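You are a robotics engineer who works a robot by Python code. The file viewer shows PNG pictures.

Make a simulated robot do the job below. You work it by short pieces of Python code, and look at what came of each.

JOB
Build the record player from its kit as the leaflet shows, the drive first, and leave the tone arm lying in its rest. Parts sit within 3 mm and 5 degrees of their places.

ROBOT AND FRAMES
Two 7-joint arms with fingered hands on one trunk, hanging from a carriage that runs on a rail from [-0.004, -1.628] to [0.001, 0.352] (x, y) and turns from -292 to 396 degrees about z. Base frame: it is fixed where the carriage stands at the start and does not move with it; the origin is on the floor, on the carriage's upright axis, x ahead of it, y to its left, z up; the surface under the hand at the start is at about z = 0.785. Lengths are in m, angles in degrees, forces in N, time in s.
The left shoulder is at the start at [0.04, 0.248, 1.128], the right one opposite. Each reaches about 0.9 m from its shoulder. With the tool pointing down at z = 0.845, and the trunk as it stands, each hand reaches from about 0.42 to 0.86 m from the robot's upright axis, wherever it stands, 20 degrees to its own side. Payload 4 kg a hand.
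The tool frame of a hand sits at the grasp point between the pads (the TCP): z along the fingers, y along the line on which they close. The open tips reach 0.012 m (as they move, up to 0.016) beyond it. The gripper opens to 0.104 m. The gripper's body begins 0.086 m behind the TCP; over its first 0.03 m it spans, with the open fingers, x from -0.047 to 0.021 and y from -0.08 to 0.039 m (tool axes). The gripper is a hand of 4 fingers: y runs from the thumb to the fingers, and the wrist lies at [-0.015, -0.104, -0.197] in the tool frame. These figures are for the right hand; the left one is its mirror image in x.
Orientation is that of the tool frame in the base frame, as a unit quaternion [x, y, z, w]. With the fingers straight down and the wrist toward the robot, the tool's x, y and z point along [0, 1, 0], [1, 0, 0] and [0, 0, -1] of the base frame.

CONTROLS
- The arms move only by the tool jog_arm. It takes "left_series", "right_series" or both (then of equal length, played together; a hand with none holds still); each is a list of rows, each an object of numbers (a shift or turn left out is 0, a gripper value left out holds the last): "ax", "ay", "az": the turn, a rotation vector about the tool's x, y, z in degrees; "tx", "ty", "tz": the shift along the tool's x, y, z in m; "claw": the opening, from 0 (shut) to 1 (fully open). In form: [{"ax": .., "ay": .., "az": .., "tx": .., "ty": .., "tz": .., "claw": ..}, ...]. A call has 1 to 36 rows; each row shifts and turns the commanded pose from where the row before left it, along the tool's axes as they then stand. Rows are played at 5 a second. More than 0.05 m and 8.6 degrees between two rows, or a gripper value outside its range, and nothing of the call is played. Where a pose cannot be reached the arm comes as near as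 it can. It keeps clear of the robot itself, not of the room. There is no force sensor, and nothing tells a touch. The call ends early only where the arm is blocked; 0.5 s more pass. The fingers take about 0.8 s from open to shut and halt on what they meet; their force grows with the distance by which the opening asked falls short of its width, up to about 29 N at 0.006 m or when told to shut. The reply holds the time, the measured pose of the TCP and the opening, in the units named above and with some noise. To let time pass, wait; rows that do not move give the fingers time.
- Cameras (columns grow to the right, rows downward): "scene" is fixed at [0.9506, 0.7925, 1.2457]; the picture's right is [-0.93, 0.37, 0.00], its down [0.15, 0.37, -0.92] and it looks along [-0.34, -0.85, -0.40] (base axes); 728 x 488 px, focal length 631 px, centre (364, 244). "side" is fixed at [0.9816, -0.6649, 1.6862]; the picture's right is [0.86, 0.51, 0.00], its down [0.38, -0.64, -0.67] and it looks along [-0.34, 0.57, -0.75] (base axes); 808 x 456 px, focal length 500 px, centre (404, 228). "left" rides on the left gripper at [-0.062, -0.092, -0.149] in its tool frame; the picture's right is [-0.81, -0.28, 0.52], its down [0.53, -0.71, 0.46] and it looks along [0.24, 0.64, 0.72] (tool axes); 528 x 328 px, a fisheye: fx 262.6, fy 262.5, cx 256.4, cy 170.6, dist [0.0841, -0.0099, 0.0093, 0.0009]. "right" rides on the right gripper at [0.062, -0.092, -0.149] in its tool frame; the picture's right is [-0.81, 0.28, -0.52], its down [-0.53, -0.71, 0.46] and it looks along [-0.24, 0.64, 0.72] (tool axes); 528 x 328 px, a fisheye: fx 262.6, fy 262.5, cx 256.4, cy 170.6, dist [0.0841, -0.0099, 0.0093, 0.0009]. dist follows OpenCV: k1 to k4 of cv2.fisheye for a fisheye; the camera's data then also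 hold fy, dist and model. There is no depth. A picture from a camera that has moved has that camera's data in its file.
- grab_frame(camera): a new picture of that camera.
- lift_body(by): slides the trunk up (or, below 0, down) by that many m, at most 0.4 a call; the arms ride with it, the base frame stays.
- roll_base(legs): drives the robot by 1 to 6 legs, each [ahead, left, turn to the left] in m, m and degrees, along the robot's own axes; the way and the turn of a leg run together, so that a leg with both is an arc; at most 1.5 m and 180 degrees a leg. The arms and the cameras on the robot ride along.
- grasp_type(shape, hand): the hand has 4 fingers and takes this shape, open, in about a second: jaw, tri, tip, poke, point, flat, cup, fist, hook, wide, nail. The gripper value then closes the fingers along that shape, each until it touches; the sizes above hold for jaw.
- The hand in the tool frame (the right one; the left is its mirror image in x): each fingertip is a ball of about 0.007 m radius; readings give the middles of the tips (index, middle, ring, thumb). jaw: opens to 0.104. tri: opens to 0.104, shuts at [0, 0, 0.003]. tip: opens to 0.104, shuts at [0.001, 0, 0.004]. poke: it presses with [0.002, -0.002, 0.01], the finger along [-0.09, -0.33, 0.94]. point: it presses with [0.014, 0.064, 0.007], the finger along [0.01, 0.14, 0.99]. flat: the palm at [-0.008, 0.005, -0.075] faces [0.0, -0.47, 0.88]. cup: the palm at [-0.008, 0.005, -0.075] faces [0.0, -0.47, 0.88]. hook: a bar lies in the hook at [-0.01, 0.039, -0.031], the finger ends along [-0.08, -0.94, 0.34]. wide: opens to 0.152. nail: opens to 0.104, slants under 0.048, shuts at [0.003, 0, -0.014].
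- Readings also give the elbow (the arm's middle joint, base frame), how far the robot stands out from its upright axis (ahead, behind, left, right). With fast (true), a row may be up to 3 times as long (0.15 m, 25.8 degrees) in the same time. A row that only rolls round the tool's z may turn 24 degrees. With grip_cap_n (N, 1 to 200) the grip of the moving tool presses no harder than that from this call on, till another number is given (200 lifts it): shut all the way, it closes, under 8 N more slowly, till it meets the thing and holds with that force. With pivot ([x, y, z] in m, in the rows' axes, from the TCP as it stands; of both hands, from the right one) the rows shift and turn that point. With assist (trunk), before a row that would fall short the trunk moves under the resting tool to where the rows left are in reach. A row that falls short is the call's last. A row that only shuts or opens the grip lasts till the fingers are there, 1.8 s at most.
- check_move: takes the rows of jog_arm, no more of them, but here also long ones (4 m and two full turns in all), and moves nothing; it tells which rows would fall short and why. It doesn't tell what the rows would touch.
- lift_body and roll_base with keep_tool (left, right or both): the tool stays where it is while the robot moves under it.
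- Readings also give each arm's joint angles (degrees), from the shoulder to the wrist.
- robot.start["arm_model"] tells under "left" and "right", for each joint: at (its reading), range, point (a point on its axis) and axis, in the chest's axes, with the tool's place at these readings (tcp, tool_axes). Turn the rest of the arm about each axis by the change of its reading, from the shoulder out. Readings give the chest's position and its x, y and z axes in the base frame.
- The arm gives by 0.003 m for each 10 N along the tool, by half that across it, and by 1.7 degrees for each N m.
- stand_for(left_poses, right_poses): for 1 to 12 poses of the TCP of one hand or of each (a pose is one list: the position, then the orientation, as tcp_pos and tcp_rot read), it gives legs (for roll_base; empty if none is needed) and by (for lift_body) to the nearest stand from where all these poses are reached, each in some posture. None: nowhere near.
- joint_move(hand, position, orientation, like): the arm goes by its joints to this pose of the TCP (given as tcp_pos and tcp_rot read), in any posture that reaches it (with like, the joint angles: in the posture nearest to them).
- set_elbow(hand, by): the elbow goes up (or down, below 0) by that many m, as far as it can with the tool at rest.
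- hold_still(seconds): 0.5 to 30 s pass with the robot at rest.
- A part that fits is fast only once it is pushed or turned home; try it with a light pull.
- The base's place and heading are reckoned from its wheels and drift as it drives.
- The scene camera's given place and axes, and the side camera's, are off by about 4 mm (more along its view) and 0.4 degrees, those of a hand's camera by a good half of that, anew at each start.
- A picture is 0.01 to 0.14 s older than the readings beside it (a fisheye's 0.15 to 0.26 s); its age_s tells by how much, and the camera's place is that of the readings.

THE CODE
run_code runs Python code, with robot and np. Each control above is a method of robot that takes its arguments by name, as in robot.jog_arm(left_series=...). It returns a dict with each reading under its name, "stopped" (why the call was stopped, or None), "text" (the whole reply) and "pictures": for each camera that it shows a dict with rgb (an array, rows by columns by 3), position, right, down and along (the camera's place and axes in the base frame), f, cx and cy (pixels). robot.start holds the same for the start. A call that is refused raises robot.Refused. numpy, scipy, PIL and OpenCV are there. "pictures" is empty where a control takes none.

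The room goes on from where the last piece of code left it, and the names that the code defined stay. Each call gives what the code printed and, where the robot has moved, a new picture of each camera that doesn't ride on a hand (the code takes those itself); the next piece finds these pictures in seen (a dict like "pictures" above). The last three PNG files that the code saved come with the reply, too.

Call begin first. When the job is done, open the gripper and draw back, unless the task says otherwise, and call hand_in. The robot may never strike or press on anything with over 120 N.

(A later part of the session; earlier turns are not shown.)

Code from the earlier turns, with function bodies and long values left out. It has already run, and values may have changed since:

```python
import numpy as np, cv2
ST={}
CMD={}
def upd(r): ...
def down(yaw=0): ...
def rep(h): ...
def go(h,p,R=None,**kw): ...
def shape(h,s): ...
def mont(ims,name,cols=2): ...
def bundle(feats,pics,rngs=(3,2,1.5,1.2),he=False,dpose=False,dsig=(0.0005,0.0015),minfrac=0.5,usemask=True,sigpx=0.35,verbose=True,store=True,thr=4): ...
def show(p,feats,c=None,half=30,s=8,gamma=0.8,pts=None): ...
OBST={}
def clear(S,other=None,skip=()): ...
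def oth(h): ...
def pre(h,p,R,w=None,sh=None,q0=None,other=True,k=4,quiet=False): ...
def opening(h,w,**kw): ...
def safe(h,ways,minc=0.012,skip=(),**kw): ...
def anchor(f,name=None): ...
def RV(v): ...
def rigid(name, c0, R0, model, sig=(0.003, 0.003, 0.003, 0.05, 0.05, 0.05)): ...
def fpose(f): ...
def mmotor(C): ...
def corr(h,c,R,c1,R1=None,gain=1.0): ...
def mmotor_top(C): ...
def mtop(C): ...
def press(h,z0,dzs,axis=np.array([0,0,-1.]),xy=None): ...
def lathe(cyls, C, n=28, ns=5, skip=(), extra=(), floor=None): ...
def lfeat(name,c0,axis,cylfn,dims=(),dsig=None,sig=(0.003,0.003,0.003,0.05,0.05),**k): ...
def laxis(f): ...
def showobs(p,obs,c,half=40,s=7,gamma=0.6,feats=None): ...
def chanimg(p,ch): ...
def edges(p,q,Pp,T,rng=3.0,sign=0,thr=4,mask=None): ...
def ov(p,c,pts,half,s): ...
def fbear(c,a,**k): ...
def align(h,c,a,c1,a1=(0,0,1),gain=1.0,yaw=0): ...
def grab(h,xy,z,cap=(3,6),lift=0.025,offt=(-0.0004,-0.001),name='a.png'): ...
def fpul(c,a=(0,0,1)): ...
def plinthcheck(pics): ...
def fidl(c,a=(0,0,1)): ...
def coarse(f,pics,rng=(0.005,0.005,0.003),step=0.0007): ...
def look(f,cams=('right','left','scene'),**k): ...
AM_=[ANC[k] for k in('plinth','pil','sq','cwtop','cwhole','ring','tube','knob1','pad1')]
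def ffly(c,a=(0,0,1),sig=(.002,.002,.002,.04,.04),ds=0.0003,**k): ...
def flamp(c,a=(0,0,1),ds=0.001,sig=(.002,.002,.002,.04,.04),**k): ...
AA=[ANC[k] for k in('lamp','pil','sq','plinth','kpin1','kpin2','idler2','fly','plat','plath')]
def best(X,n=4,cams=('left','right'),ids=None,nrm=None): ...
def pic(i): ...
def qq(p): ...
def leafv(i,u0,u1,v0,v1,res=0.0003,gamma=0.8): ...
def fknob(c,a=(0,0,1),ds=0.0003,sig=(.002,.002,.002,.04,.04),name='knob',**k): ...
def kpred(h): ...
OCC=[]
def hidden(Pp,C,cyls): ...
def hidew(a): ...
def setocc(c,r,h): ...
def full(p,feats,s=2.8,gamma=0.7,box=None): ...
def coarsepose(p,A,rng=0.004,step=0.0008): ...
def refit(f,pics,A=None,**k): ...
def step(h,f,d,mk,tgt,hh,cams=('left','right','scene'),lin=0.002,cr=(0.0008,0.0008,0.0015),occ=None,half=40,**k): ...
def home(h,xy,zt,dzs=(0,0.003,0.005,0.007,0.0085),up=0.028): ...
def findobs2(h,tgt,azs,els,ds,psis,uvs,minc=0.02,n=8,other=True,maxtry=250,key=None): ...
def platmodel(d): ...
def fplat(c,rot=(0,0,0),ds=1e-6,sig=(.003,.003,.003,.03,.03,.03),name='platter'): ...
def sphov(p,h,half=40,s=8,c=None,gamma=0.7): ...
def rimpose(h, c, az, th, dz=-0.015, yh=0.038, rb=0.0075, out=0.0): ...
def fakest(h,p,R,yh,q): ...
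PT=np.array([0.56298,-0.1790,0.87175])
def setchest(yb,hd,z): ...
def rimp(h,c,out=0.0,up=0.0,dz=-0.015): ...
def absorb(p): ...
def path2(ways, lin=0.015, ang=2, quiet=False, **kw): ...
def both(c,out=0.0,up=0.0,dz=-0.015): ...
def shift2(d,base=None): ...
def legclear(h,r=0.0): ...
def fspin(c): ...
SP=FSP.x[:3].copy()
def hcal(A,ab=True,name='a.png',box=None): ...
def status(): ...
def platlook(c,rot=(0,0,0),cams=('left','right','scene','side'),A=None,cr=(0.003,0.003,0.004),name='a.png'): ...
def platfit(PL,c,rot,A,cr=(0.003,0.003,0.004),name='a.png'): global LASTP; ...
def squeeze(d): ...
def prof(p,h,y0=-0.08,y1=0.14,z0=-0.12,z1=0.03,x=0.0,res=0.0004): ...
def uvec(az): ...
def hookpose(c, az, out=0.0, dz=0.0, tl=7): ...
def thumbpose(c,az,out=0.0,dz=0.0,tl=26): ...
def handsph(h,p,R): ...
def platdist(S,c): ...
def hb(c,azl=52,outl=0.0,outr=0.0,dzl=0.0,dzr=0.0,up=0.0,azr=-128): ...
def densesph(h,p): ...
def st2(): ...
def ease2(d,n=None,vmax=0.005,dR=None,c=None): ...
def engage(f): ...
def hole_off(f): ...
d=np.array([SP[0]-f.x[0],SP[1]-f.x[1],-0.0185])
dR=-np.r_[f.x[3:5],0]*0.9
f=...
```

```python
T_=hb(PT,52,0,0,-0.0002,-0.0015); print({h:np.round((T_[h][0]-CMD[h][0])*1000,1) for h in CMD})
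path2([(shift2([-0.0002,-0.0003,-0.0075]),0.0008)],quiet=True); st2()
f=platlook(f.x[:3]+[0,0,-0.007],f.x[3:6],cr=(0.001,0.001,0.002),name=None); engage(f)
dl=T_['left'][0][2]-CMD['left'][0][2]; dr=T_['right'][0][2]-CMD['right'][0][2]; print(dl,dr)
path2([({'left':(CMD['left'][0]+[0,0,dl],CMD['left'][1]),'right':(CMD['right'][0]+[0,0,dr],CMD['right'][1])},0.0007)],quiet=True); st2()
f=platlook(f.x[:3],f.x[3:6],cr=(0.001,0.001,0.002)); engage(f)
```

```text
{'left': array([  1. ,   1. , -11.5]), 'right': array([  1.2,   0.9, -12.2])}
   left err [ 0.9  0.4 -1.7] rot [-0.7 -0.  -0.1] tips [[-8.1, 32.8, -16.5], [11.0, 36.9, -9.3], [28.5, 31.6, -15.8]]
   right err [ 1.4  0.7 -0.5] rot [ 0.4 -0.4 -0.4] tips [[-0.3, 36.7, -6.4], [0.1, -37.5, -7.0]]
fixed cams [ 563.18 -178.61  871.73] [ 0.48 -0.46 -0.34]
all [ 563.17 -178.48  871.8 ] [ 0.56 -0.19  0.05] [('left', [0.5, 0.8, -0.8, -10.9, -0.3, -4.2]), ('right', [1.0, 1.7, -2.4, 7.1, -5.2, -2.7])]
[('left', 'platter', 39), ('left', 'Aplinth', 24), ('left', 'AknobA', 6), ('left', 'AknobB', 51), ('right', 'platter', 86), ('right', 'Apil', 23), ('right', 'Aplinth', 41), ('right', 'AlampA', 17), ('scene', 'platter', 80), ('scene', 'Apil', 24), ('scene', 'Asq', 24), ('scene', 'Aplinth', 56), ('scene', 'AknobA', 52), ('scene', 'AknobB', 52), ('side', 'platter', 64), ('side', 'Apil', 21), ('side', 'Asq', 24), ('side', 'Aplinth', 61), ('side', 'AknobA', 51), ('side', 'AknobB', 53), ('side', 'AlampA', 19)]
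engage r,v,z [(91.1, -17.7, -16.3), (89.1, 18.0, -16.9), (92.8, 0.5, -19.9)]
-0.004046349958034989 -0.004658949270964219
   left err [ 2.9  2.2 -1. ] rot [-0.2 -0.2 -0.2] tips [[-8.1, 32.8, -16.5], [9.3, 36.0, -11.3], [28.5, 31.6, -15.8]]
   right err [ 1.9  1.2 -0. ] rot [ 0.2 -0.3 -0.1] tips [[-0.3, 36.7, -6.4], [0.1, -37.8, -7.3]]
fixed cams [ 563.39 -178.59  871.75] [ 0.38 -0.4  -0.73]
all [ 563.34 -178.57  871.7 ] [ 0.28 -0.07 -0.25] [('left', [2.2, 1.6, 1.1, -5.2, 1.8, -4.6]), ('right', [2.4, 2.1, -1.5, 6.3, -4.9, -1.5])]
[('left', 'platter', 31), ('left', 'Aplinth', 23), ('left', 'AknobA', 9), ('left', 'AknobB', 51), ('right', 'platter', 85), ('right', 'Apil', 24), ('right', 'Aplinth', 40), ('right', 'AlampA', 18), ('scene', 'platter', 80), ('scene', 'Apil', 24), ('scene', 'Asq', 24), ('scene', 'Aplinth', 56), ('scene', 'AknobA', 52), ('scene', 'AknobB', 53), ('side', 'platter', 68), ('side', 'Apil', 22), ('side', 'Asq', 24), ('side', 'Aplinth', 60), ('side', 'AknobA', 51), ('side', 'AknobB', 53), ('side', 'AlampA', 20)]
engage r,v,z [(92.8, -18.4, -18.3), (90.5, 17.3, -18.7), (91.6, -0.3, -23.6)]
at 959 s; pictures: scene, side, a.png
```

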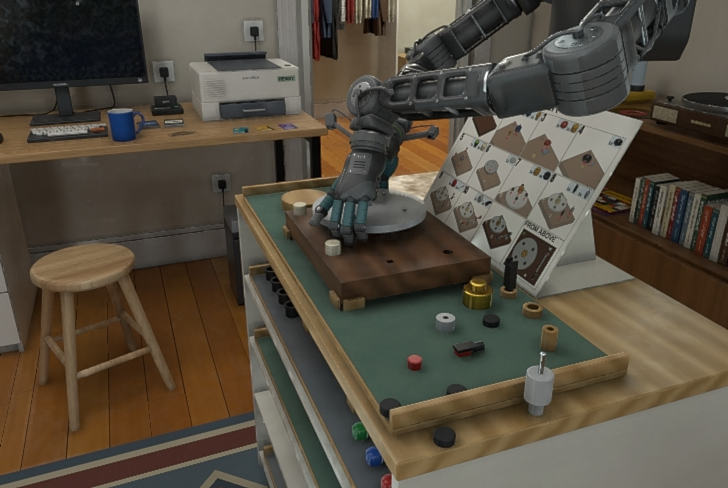

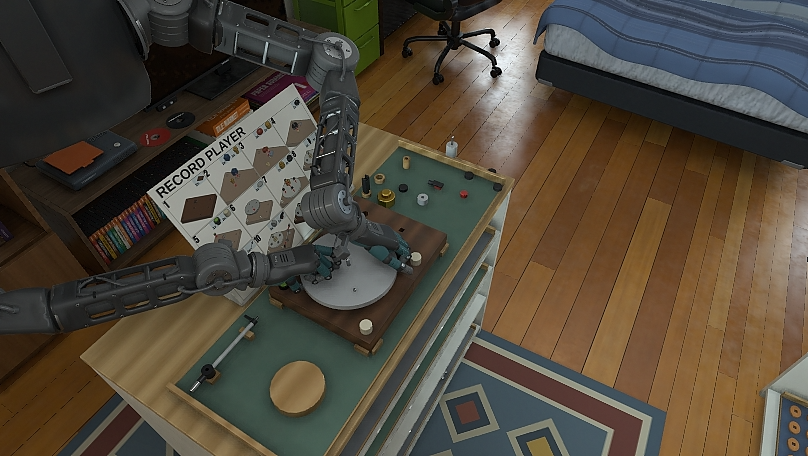

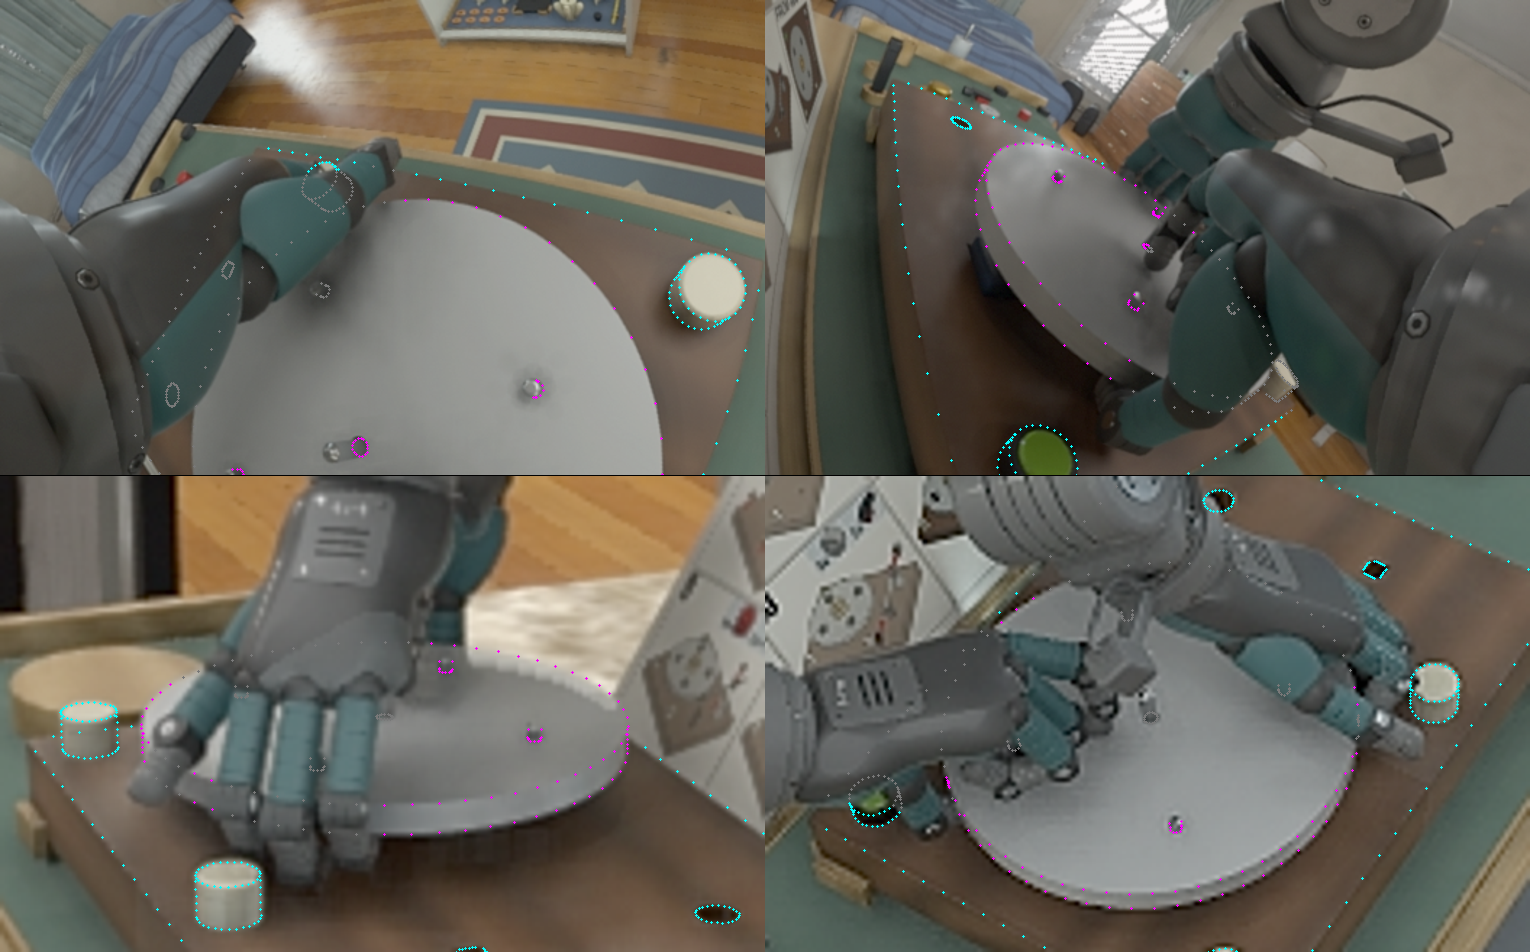

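```python
FPL=f
OFF={h:np.r_[(CMD[h][0]-T_[h][0])[:2],0] for h in CMD}
def hbo(*a,**k):
    d=hb(*a,**k); return {h:(d[h][0]+OFF[h],d[h][1]) for h in d}
W=[(hbo(PT,52,0,0,0.0006,0.001),0.001),(hbo(PT,52,0.008,0.008,0.0006,0.001),0.001),(hbo(PT,65,0.012,0.019,0.0008,0.002,azr=-123),0.002),(hbo(PT,67,0.023,0.020,0.001,0.003,azr=-122),0.002)]
for w,_ in W:
    S={h:handsph(h,*w[h]) for h in CMD}
    print([ (h,sorted([(round(float(v)*1000,1),k) for k,v in clear(S[h],S[oth(h)]).items()])[:3], round(float(platdist(S[h],PT).min())*1000,1)) for h in CMD])
path2(W[:2],quiet=True); st2()
path2(W[2:],quiet=True,ang=1.0); st2()
f=platlook(FPL.x[:3],FPL.x[3:6],cr=None)
```

```text
[('left', [(-0.0, 'plinth'), (13.8, 'knobA'), (28.6, 'other')], -1.0), ('right', [(6.0, 'plinth'), (12.1, 'lamp'), (14.9, 'flypin')], -1.4)]
[('left', [(-0.0, 'plinth'), (6.7, 'knobA'), (36.9, 'other')], -0.6), ('right', [(6.0, 'plinth'), (7.3, 'lamp'), (16.5, 'fly')], -0.0)]
[('left', [(0.2, 'plinth'), (12.6, 'knobA'), (43.2, 'mat')], -0.8), ('right', [(7.0, 'plinth'), (14.7, 'lamp'), (20.6, 'fly')], 5.7)]
[('left', [(0.4, 'plinth'), (11.9, 'knobA'), (43.4, 'mat')], 5.4), ('right', [(8.0, 'plinth'), (17.1, 'lamp'), (21.9, 'fly')], 6.7)]
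   left err [ 0.5 -0.1 -1.4] rot [-0.3 -0.  -0.2] tips [[-8.1, 32.8, -16.5], [10.7, 37.6, -10.8], [28.5, 31.6, -15.8]]
   right err [ 2.8  0.3 -0.4] rot [-0.  -0.3 -0.3] tips [[-0.3, 36.7, -6.4], [0.9, -38.2, -7.1]]
   left err [ 2.8  2.1 -1.6] rot [-0.1 -0.  -0.6] tips [[-8.1, 32.8, -16.5], [9.5, 36.5, -9.9], [28.5, 31.6, -15.8]]
   right err [ 4.   1.2 -2. ] rot [ 0.1 -0.3 -0.2] tips [[-0.3, 36.7, -6.4], [0.9, -38.2, -7.1]]
fixed cams [ 563.66 -178.29  871.78] [-0.16  0.19  0.19]
all [ 563.55 -178.32  871.78] [-0.12  0.31  0.16] [('left', [2.3, 1.1, -0.4, -3.9, 5.4, -9.8]), ('right', [2.0, 1.3, -1.6, 1.5, -5.0, -3.8])]
[('left', 'platter', 23), ('left', 'Aplinth', 20), ('left', 'AknobA', 29), ('left', 'AknobB', 17), ('right', 'platter', 92), ('right', 'Apil', 24), ('right', 'Aplinth', 30), ('right', 'AlampA', 39), ('scene', 'platter', 78), ('scene', 'Apil', 24), ('scene', 'Asq', 24), ('scene', 'Aplinth', 54), ('scene', 'AknobA', 51), ('scene', 'AknobB', 52), ('side', 'platter', 108), ('side', 'Aplinth', 59), ('side', 'AknobA', 40), ('side', 'AknobB', 53)]
at 967 s; pictures: scene, side, a.png
```

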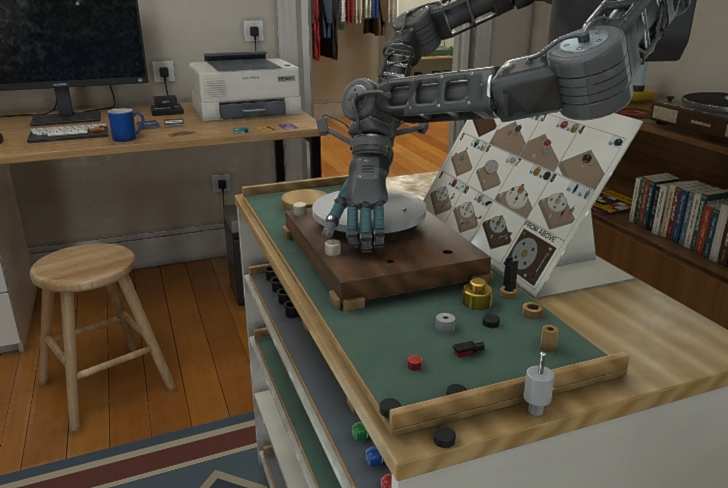

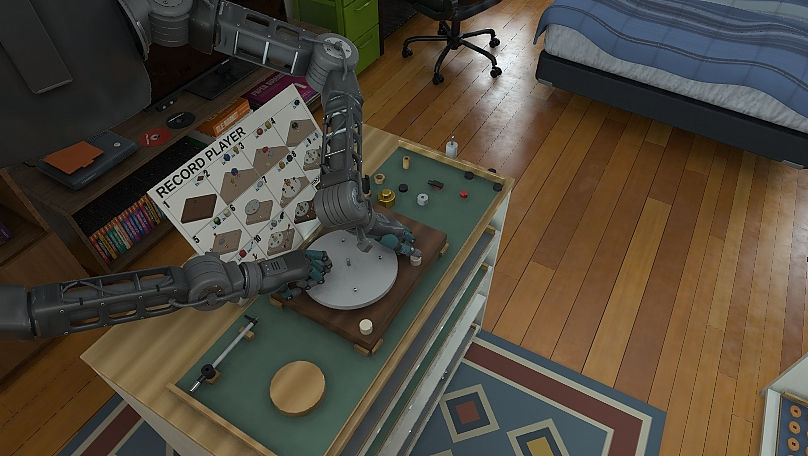

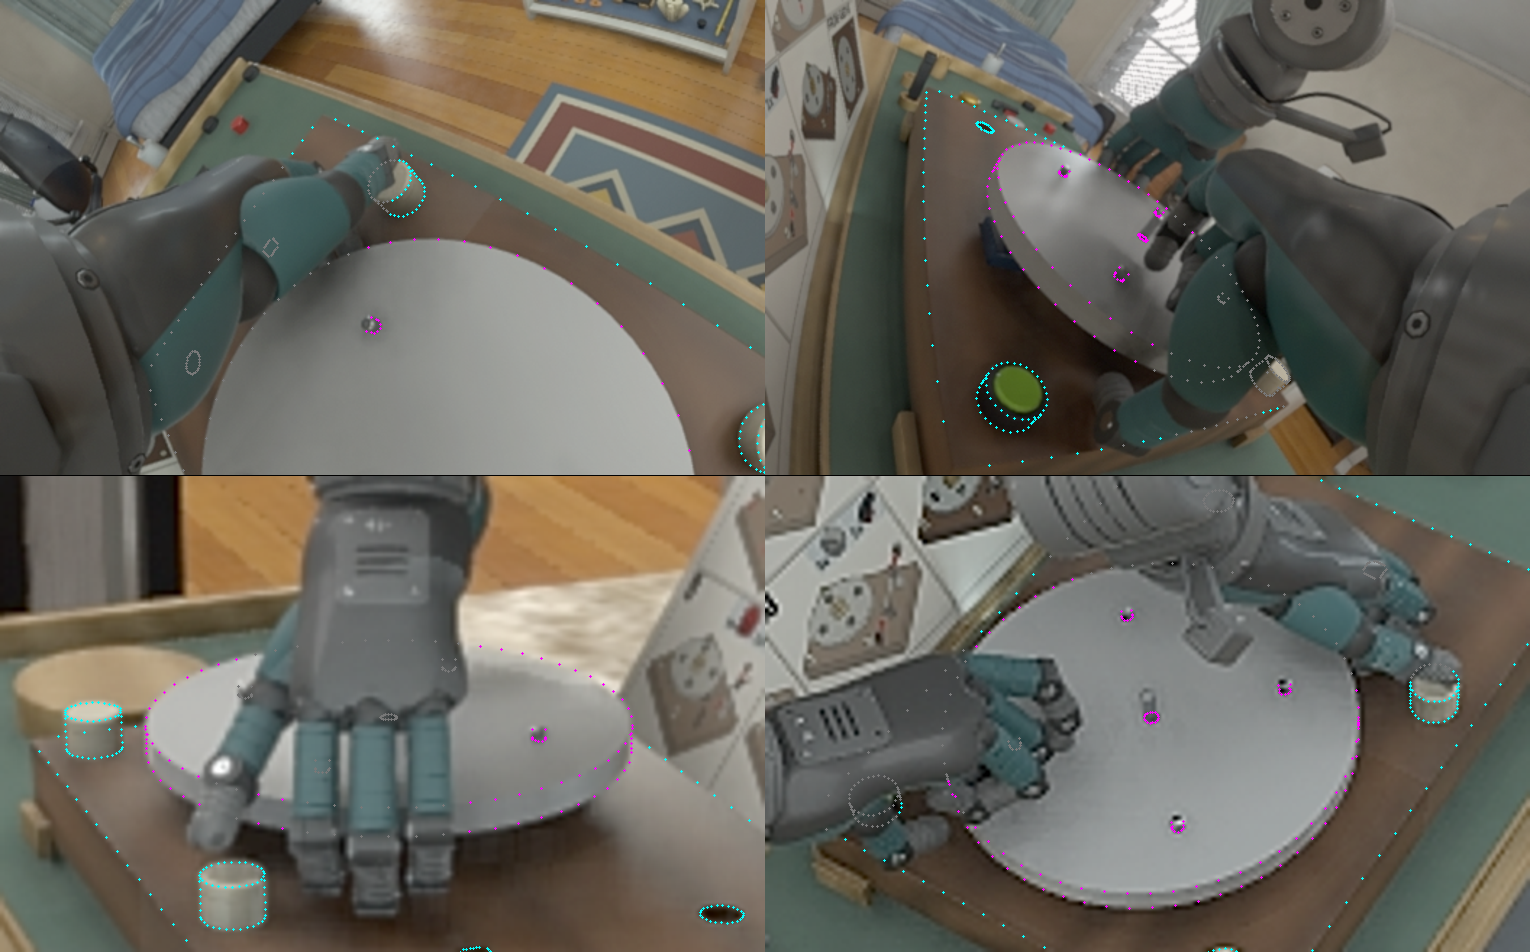

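```python
path2([(shift2([0,0,0.035]),0.004),(shift2([0,0,0.11]),0.012)],quiet=True)
OBST['platter']=(0.5633,-0.1786,0.1005,0.86,0.877); OBST['stand']=(0.612,-0.422,0.048,0.79,0.817)
for k in('fly','idler','pulley','post','bearing'): OBST.pop(k,None)
safe('right',[(np.array([0.50,-0.42,1.0]),CMD['right'][1]),(np.array([0.53,-0.60,1.04]),down(-10))],minc=0.012,lin=0.025,ang=6)
safe('left',[(np.array([0.64,-0.16,1.0]),down(15)),(np.array([0.65,-0.25,1.03]),down(-35))],minc=0.02,lin=0.025,ang=6)
C0=(np.array(ST['chest position']),np.array(ST['chest axes']).T); CMD0={h:(CMD[h][0].copy(),CMD[h][1].copy()) for h in CMD}
hd=np.degrees(np.arctan2(C0[1][1,0],C0[1][0,0]))
r=upd(robot.roll_base(legs=[[0,0,float(-hd)]])); print(r['stopped'],ST['chest position'],ST['chest axes'])
r=upd(robot.roll_base(legs=[[0,float(-ST['chest position'][1]),0]])); print(r['stopped'],ST['chest position'],ST['chest axes'])
upd(robot.hold_still(seconds=0.5))
C1=(np.array(ST['chest position']),np.array(ST['chest axes']).T); dR=C1[1]@C0[1].T
for h in CMD:
    p=C1[0]+dR@(CMD0[h][0]-C0[0]); p[2]=CMD0[h][0][2]; CMD[h]=(p,dR@CMD0[h][1]); rep(h)
```

```text
path right ikerr 0.0000 [ 81.  46. -82. 107.  54. -73.  58.] other 53, platter 99, lamp 114, leaf 114
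right p [ 0.5296 -0.5994  1.0375] err mm [-0.4  0.6 -2.5] rot [ 0.4 -0.3 -0.1] w 0.0582 elb [0.1483, -0.8209, 1.2555] J [92.0, 46.8, -94.8, 106.7, 57.9, -66.3, 63.0] chz 1.2504
path left ikerr 0.0000 [ 74.  54. -74. 100.  65. -62.  28.] platter 68, flypin 74, leaf 90, knobA 94
left p [ 0.6509 -0.2481  1.0295] err mm [ 0.9  1.9 -0.5] rot [-0.2 -0.1 -0.1] w 0.0397 elb [0.3693, 0.1118, 1.2033] J [73.8, 53.8, -73.7, 99.5, 64.9, -60.8, 27.6] chz 1.2546
None [-0.0012, -0.2995, 1.2546] [[1.0, 0.0018, 0.0], [-0.0018, 1.0, -0.0003], [0.0, 0.0003, 1.0]]
None [0.0, -0.0005, 1.2552] [[1.0, 0.003, -0.0001], [-0.003, 1.0, 0.0003], [0.0001, -0.0003, 1.0]]
left p [0.6141 0.2208 1.0295] err mm [-1.   2.2 -0.5] rot [-0.1 -0.1 -0.2] w 0.0397 elb [0.247, 0.495, 1.2018] J [73.8, 53.9, -73.6, 99.6, 64.9, -60.8, 27.7] chz 1.2552
right p [ 0.5907 -0.1494  1.0375] err mm [-0.8  1.2 -2.5] rot [ 0.3 -0.2 -0. ] w 0.0582 elb [0.287, -0.4644, 1.262] J [92.0, 46.7, -95.6, 106.6, 57.6, -65.7, 63.3] chz 1.2552
at 984 s; pictures: scene, side
```

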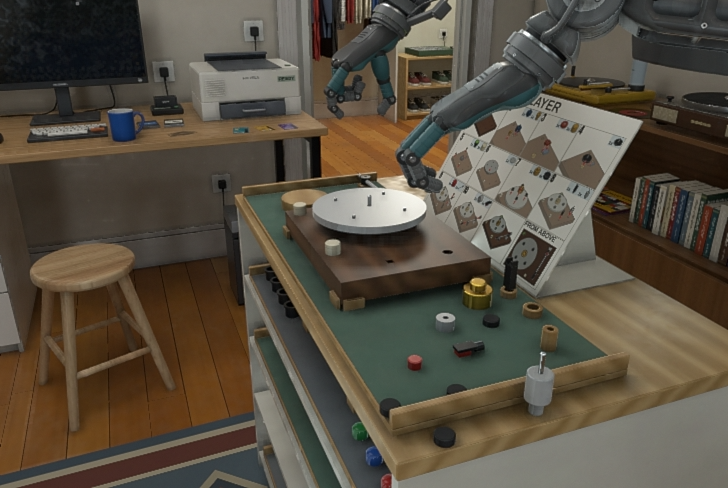

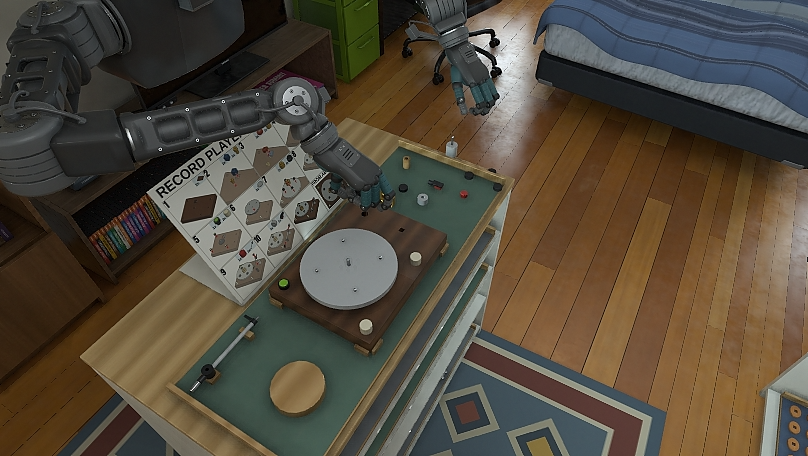

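```python
shape('right','tri'); opening('right',0.05); opening('right',0.022)
shape('left','tri'); opening('left',0.06)
safe('right',[(np.array([0.563,-0.179,0.95]),down(15))],minc=0.02)
safe('left',[(np.array([0.56,0.12,0.95]),down(-25))],minc=0.02)
AA[:]=[a for a in AA if a.name not in('Afly','Aidler2')]; AN=AA
f=platlook([0.5634,-0.1785,0.8718],(0,0,0),cr=None,A=AA+[a for a in AM_ if a.name in('Acwtop','Acwhole','Aring','Atube','Apad1')])
for p in LASTP[:2]: absorb(p)
FPL=f
```

```text
right tri 0.0949 [[0.0075, 0.0564, 0.0033], [-0.0095, 0.0538, 0.0045], [-0.0254, -0.0063, -0.0549], [0.0016, -0.0575, 0.002]] None
right width 0.05 tips [[0.0086, 0.0321, 0.0039], [-0.0087, 0.0322, 0.0038], [-0.0254, -0.0063, -0.0549], [-0.0005, -0.0327, 0.0034]] None
right width 0.0209 tips [[0.0086, 0.0183, 0.0041], [-0.0089, 0.0183, 0.0039], [-0.0254, -0.0063, -0.0549], [0.0002, -0.0193, 0.0028]] None
left tri 0.0965 [[-0.0094, 0.0574, 0.0028], [0.0089, 0.057, 0.0028], [0.0243, -0.0062, -0.0508], [-0.0047, -0.0553, 0.0031]] None
left width 0.0607 tips [[-0.0088, 0.0368, 0.0037], [0.0093, 0.0382, 0.0036], [0.0244, -0.0068, -0.0545], [0.0, -0.0377, 0.0031]] None
path right ikerr 0.0000 [  85.   54. -101.  110.   51.  -52.   56.] flypin 51, platter 61, motor 93, plinth 100
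right p [ 0.5631 -0.1778  0.947 ] err mm [ 0.1  1.2 -3. ] rot [ 0.2  0.  -0.3] w 0.0211 elb [0.2541, -0.4925, 1.2206] J [83.6, 53.8, -98.9, 110.0, 50.8, -53.3, 56.0] chz 1.2484
path left ikerr 0.0000 [ 67.  47. -78. 107.  51. -60.  40.] clamp 116, plinth 121, rest 123, cw 129
left p [0.5591 0.1232 0.9506] err mm [-0.9  3.2  0.6] rot [-0.  -0.2  0.1] w 0.0608 elb [0.266, 0.4654, 1.1606] J [67.3, 47.4, -78.7, 108.0, 50.5, -59.3, 40.7] chz 1.2495
fixed cams [ 563.61 -178.27  871.85] [-0.27  0.34  0.03]
all [ 563.59 -178.42  871.84] [-0.3   0.3   0.11] [('left', [-0.2, 3.6, -0.4, -3.9, -0.8, 0.5]), ('right', [-0.4, 1.3, -2.5, 3.4, -1.5, -5.0])]
[('left', 'platter', 141), ('left', 'Apil', 24), ('left', 'Asq', 24), ('left', 'Aplinth', 42), ('left', 'AknobA', 52), ('left', 'AknobB', 7), ('left', 'AlampA', 8), ('left', 'Acwtop', 23), ('left', 'Acwhole', 24), ('left', 'Apad1', 47), ('right', 'platter', 80), ('right', 'Apil', 24), ('right', 'Asq', 24), ('right', 'Aplinth', 32), ('right', 'AknobA', 49), ('right', 'Acwtop', 24), ('right', 'Acwhole', 24), ('scene', 'platter', 131), ('scene', 'Apil', 24), ('scene', 'Asq', 24), ('scene', 'Aplinth', 54), ('scene', 'AknobA', 53), ('scene', 'AknobB', 52), ('scene', 'Acwtop', 24), ('scene', 'Acwhole', 24), ('scene', 'Aring', 43), ('scene', 'Atube', 46), ('scene', 'Apad1', 47), ('side', 'platter', 135), ('side', 'Apil', 15), ('side', 'Asq', 24), ('side', 'Aplinth', 67), ('side', 'AknobA', 53), ('side', 'AknobB', 53), ('side', 'AlampA', 28), ('side', 'Acwtop', 24), ('side', 'Acwhole', 24), ('side', 'Aring', 40), ('side', 'Atube', 37), ('side', 'Apad1', 46)]
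at 994 s; pictures: scene, side, a.png
```

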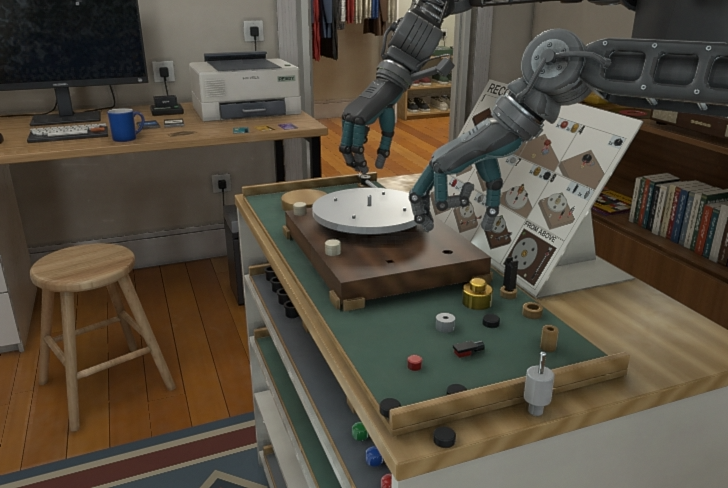

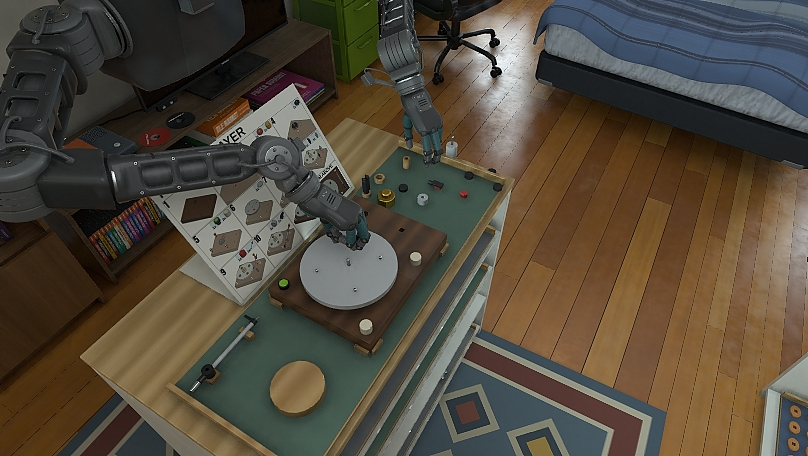

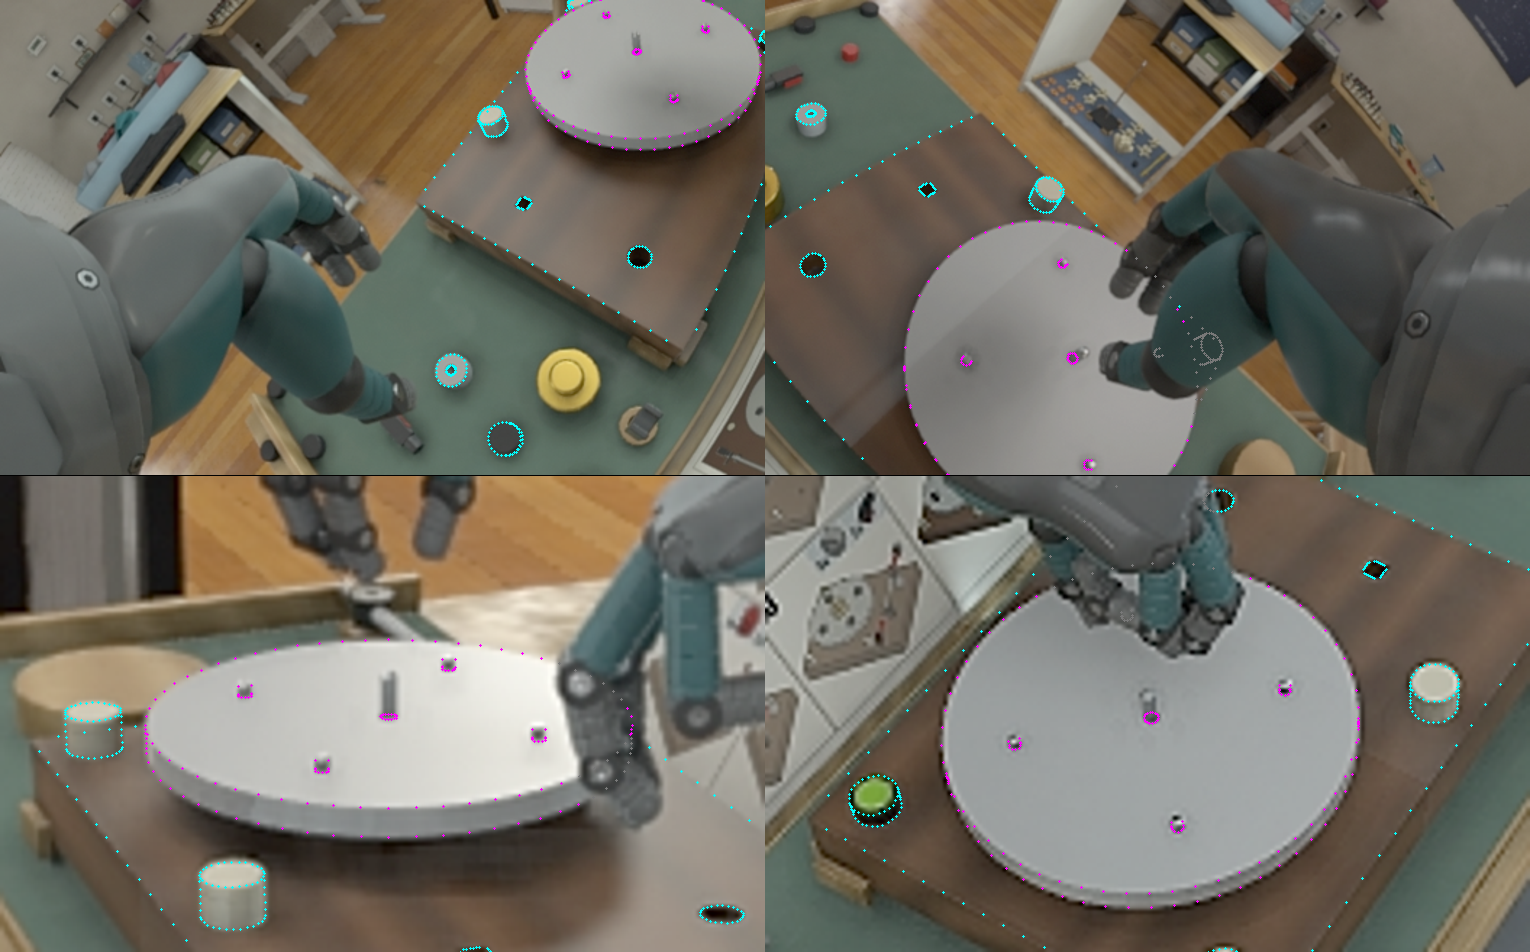

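```python
go('right',[0.5635,-0.1785,0.90],down(15),lin=0.012); go('right',[0.5635,-0.1785,0.887],lin=0.003)
press('right',0.884,[0,0.002,0.004,0.006,0.008])
go('right',[0.5635,-0.1785,0.90],lin=0.004); go('right',[0.5635,-0.1785,0.95],lin=0.012)
f=platlook(FPL.x[:3],FPL.x[3:6],cr=None); FPL=f
```

```text
right p [ 0.5651 -0.1783  0.8987] err mm [ 1.6  0.2 -1.3] rot [ 0.3 -0.   0.3] w 0.0211 elb [0.2613, -0.4849, 1.2047] J [80.8, 52.1, -101.9, 106.9, 46.4, -48.9, 58.2] chz 1.2442
right p [ 0.5641 -0.1779  0.8862] err mm [ 0.6  0.6 -0.8] rot [0.2 0.  0.3] w 0.0211 elb [0.2589, -0.4826, 1.1963] J [79.3, 51.6, -102.0, 106.0, 44.8, -47.9, 59.0] chz 1.2442
dz 0.0 err [0.1 0.6 0. ] fk [0.1 0.3 0.4] rot [0.1 0.1 0.1] tips [[8.6, 18.3, 4.1], [-8.9, 18.3, 3.9], [0.1, -19.5, 2.7]] w 0.021
dz 2.0 err [0.  1.  1.6] fk [0.3 0.1 1.1] rot [ 0.3 -0.2  0.4] tips [[8.5, 18.3, 4.1], [-8.9, 18.3, 3.9], [0.2, -19.3, 1.4]] w 0.0248
dz 4.0 err [0.1 1.4 3.7] fk [0.8 0.8 3.8] rot [ 0.2 -0.1  0.1] tips [[8.8, 18.0, 3.8], [-8.9, 18.3, 3.9], [0.1, -18.3, 2.9]] w 0.0233
dz 6.0 err [0.8 1.8 5.9] fk [1.8 0.8 5.9] rot [ 0.3 -0.2  0.3] tips [[8.7, 18.8, 3.6], [-7.9, 18.2, 3.4], [-0.3, -20.3, 2.6]] w 0.0222
dz 8.0 err [1.  1.5 7.7] fk [1.8 1.7 7.3] rot [ 0.3 -0.   0.3] tips [[8.7, 17.2, 3.4], [-9.2, 18.7, 4.1], [0.4, -19.7, 3.0]] w 0.024
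right p [ 0.5631 -0.1784  0.8995] err mm [-0.4  0.1 -0.5] rot [ 0.2 -0.1  0.2] w 0.0215 elb [0.2617, -0.4862, 1.2022] J [80.1, 52.1, -101.6, 106.7, 45.9, -48.8, 58.3] chz 1.2473
right p [ 0.5639 -0.1786  0.9485] err mm [ 0.4 -0.1 -1.5] rot [ 0.3 -0.2  0.2] w 0.0215 elb [0.2579, -0.4959, 1.2251] J [86.9, 54.0, -101.4, 110.2, 52.7, -52.4, 55.6] chz 1.2422
fixed cams [ 563.43 -178.13  871.84] [-0.32  0.06  0.75]
all [ 563.44 -178.34  871.83] [-0.36 -0.03  0.53] [('left', [0.2, 0.5, 0.2, -1.0, -0.2, 0.8]), ('right', [0.4, -0.9, 0.3, 4.3, -1.2, 2.9])]
[('left', 'platter', 143), ('left', 'Apil', 24), ('left', 'Asq', 24), ('left', 'Aplinth', 42), ('left', 'AknobA', 52), ('left', 'AknobB', 7), ('left', 'AlampA', 6), ('right', 'platter', 78), ('right', 'Apil', 24), ('right', 'Asq', 24), ('right', 'Aplinth', 32), ('right', 'AknobA', 49), ('scene', 'platter', 133), ('scene', 'Apil', 24), ('scene', 'Asq', 24), ('scene', 'Aplinth', 54), ('scene', 'AknobA', 53), ('scene', 'AknobB', 51), ('side', 'platter', 136), ('side', 'Apil', 14), ('side', 'Asq', 24), ('side', 'Aplinth', 68), ('side', 'AknobA', 53), ('side', 'AknobB', 53), ('side', 'AlampA', 28)]
at 1006 s; pictures: scene, side, a.png
```

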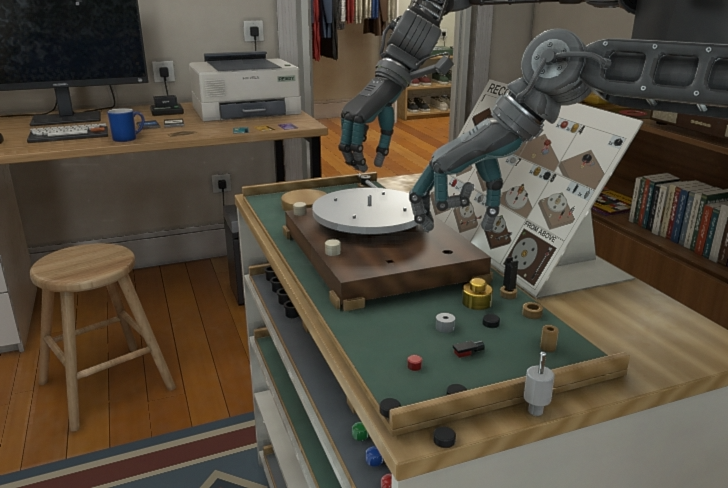

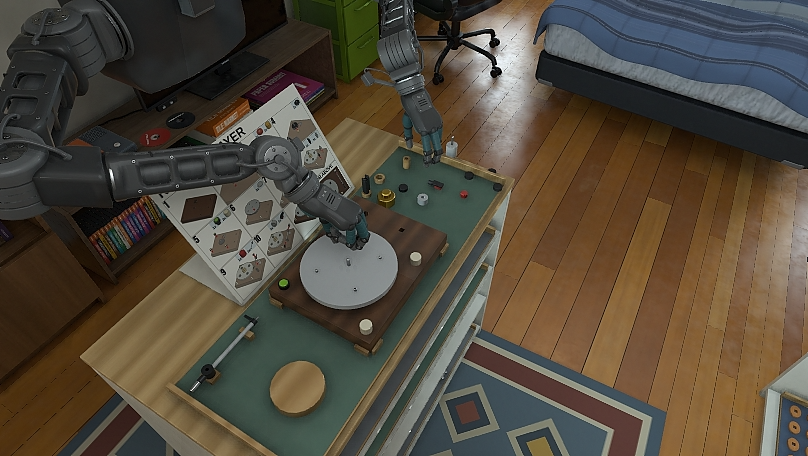

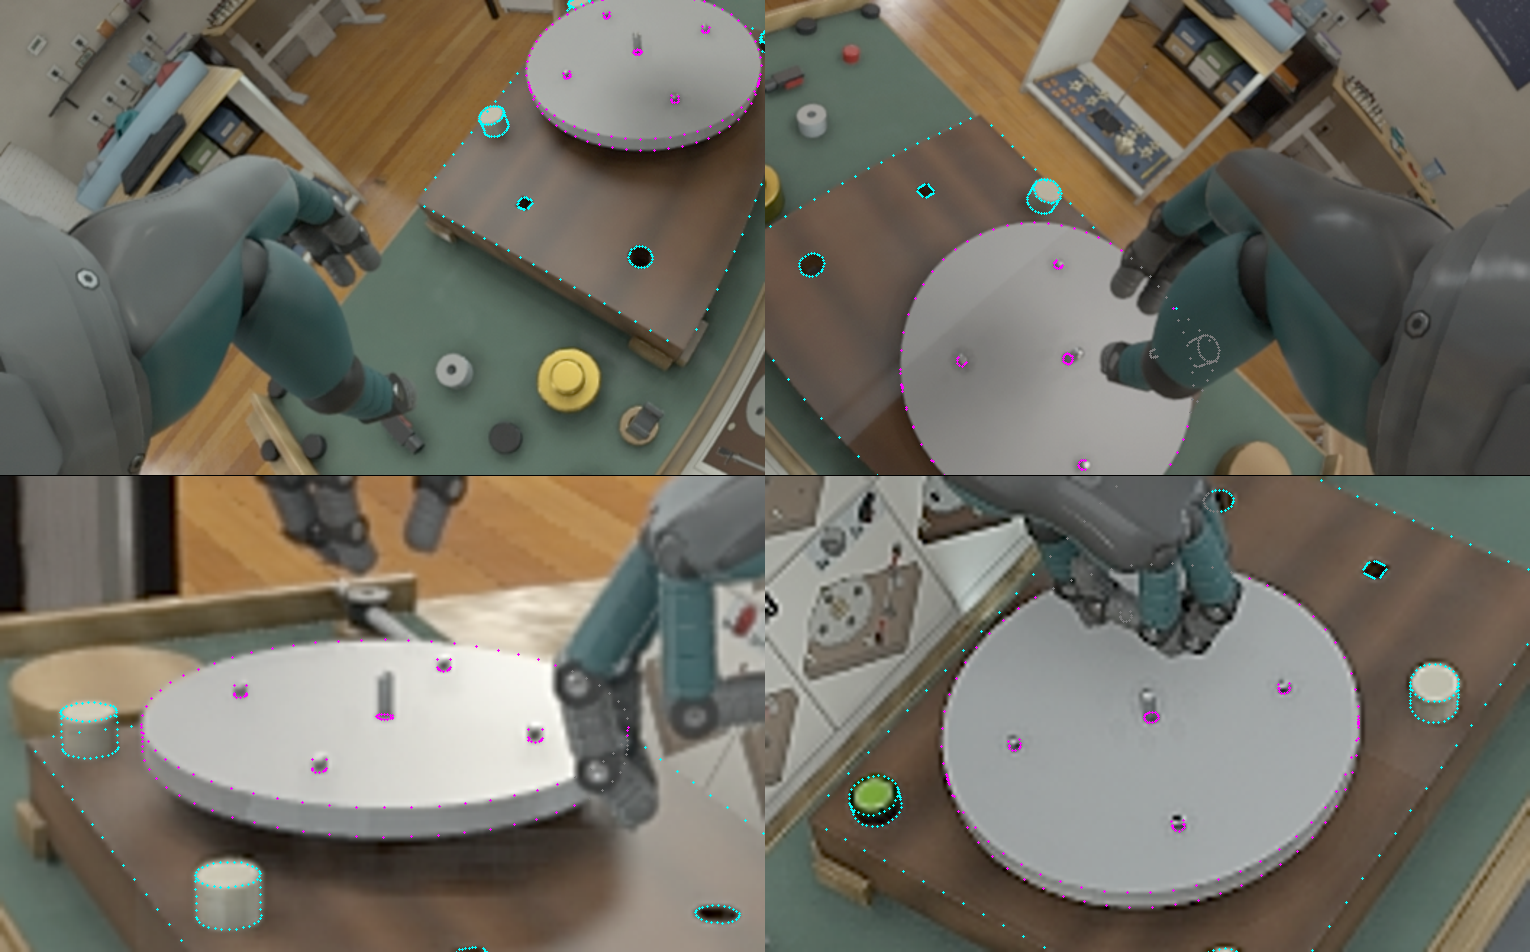

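```python
OCC[:]=[]
APL=hidew(anchor(FPL,'Aplatter')); AA.append(APL)
CLD=[0.021,0.023,0.011,0.0125]
def fclamp(c,a=(0,0,1),ds=0.0003,sig=(.002,.002,.002,.04,.04),**k):
    return lfeat('clamp',c,a,lambda d:[(d[2],-d[3],0),(d[0],-d[3]-d[1],-d[3])],dims=CLD,dsig=[ds]*4,sig=sig,**k)
ids=[b for a,b in best([0.4925,0.0791,0.82],12) if b>=38][:7]+[LASTP[0]['id'],LASTP[2]['id']]; print(ids)
f=fclamp([0.4925,0.0791,0.831],ds=0.001,sig=(.002,.002,.002,.002,.002))
pp=[pic(i) for i in ids]
obs=bundle([f],pp,rngs=(2.5,2,1.5,1.2),minfrac=0.1,thr=2.5)
mont([showobs(p,obs,f.x[:3]-[0,0,0.015],36,4.1) for p in pp],'a.png',5)
for yaw in(-20,-30,-40,-50,-60): pre('left',[0.4925,0.0791,0.812],down(yaw),w=0.05,k=6)
```

```text
[179, 180, 181, 178, 63, 54, 148, 453, 455]
clamp    [492.67  79.38 829.34   0.24   0.3   21.42  24.03  10.29  12.85] +- [0.04 0.04 0.06 1.54 1.5  0.03 0.12 0.03 0.09] views 9 mad 0.39
pre left [ 52.  41. -84. 109.  25. -59.  60.] err 0.0000 0.0 | rest -5, clamp 1, mat 5, table 15, plinth 19, ring 28
pre left [ 53.  43. -85. 108.  31. -51.  48.] err 0.0000 0.0 | clamp 1, rest 2, mat 5, plinth 12, table 15, ring 24
pre left [ 56.  44. -87. 106.  40. -45.  35.] err 0.0000 0.0 | clamp 1, mat 5, plinth 6, rest 10, table 15, ring 22
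pre left [ 59.  44. -89. 103.  52. -40.  19.] err 0.0000 0.0 | clamp 1, plinth 1, mat 5, table 15, rest 17, ring 22
pre left [ 59.  44. -88. 100.  65. -38.  -1.] err 0.0000 0.0 | plinth -2, clamp 1, mat 5, table 15, ring 24, pad1 25
at 1006 s; pictures: a.png
```

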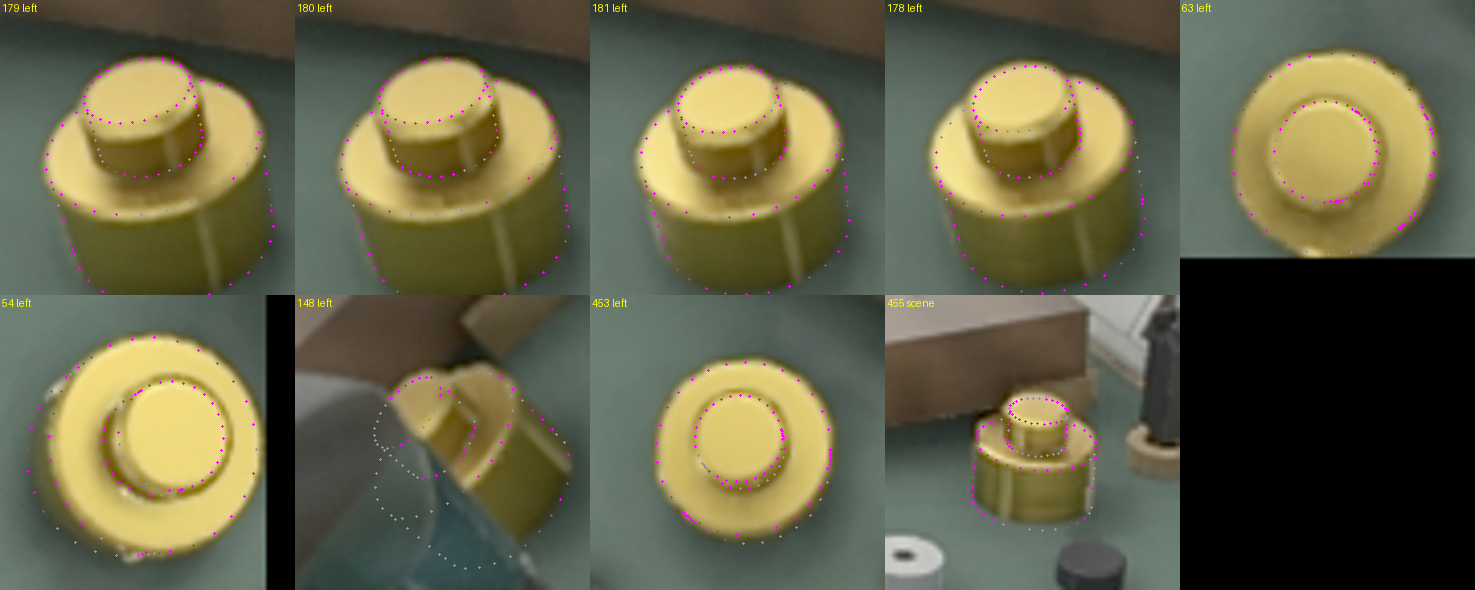

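```python
CLD=[0.0213,0.0212,0.0115,0.012]
f=fclamp([0.4926,0.0793,0.8287],ds=0.0004,sig=(.002,.002,.0005,.002,.002))
pp=[pic(i) for i in (179,181,63,54,453,455)]
obs=bundle([f],pp,rngs=(1.5,1.2,1.0),minfrac=0.1,thr=2.5); CLD=list(f.x[5:]); FC=f
OBST['clamp']=(f.x[0],f.x[1],0.0213,0.79,0.817)
opening('left',0.053)
safe('left',[(np.array([0.4926,0.0793,0.90]),down(-37)),(np.array([0.4926,0.0793,0.852]),None,0.01)],minc=0.005)
AMM=[a for a in AM_]; print([a.name for a in AMM])
f=fclamp(FC.x[:3],ds=0.0002,sig=(.001,.001,.0003,.002,.002)); look(f,cams=('left','scene'),A=AMM,half=60)
```

```text
clamp    [492.6   79.39 828.13  -0.55   0.47  21.44  22.03  11.77  11.36] +- [0.04 0.04 0.09 1.7  1.66 0.03 0.19 0.03 0.12] views 6 mad 0.32
left width 0.0529 tips [[-0.009, 0.0338, 0.0037], [0.009, 0.0338, 0.0043], [0.0244, -0.0068, -0.0545], [-0.0009, -0.0337, 0.0026]] None
path left ikerr 0.0000 [ 59.  46. -85. 111.  41. -50.  38.] rest 14, plinth 20, clamp 26, mat 45
left p [0.4918 0.079  0.8518] err mm [-0.8 -0.3 -0.2] rot [-0.1 -0.3 -0. ] w 0.0529 elb [0.2509, 0.4608, 1.1175] J [58.6, 45.6, -85.0, 110.9, 40.5, -50.3, 38.8] chz 1.2411
['Aplinth', 'Apil', 'Asq', 'Acwtop', 'Acwhole', 'Aring', 'Atube', 'Apad1']
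clamp [492.27  79.32 828.57] axis [0.0001 0.0001 1.    ] dims [21.76 22.27 11.78 11.33] n [86, 77]
dpose [('left', [0.0, 0.4, 0.6, -1.0, -3.2, -0.1])]
at 1010 s; pictures: scene, side, a.png
```

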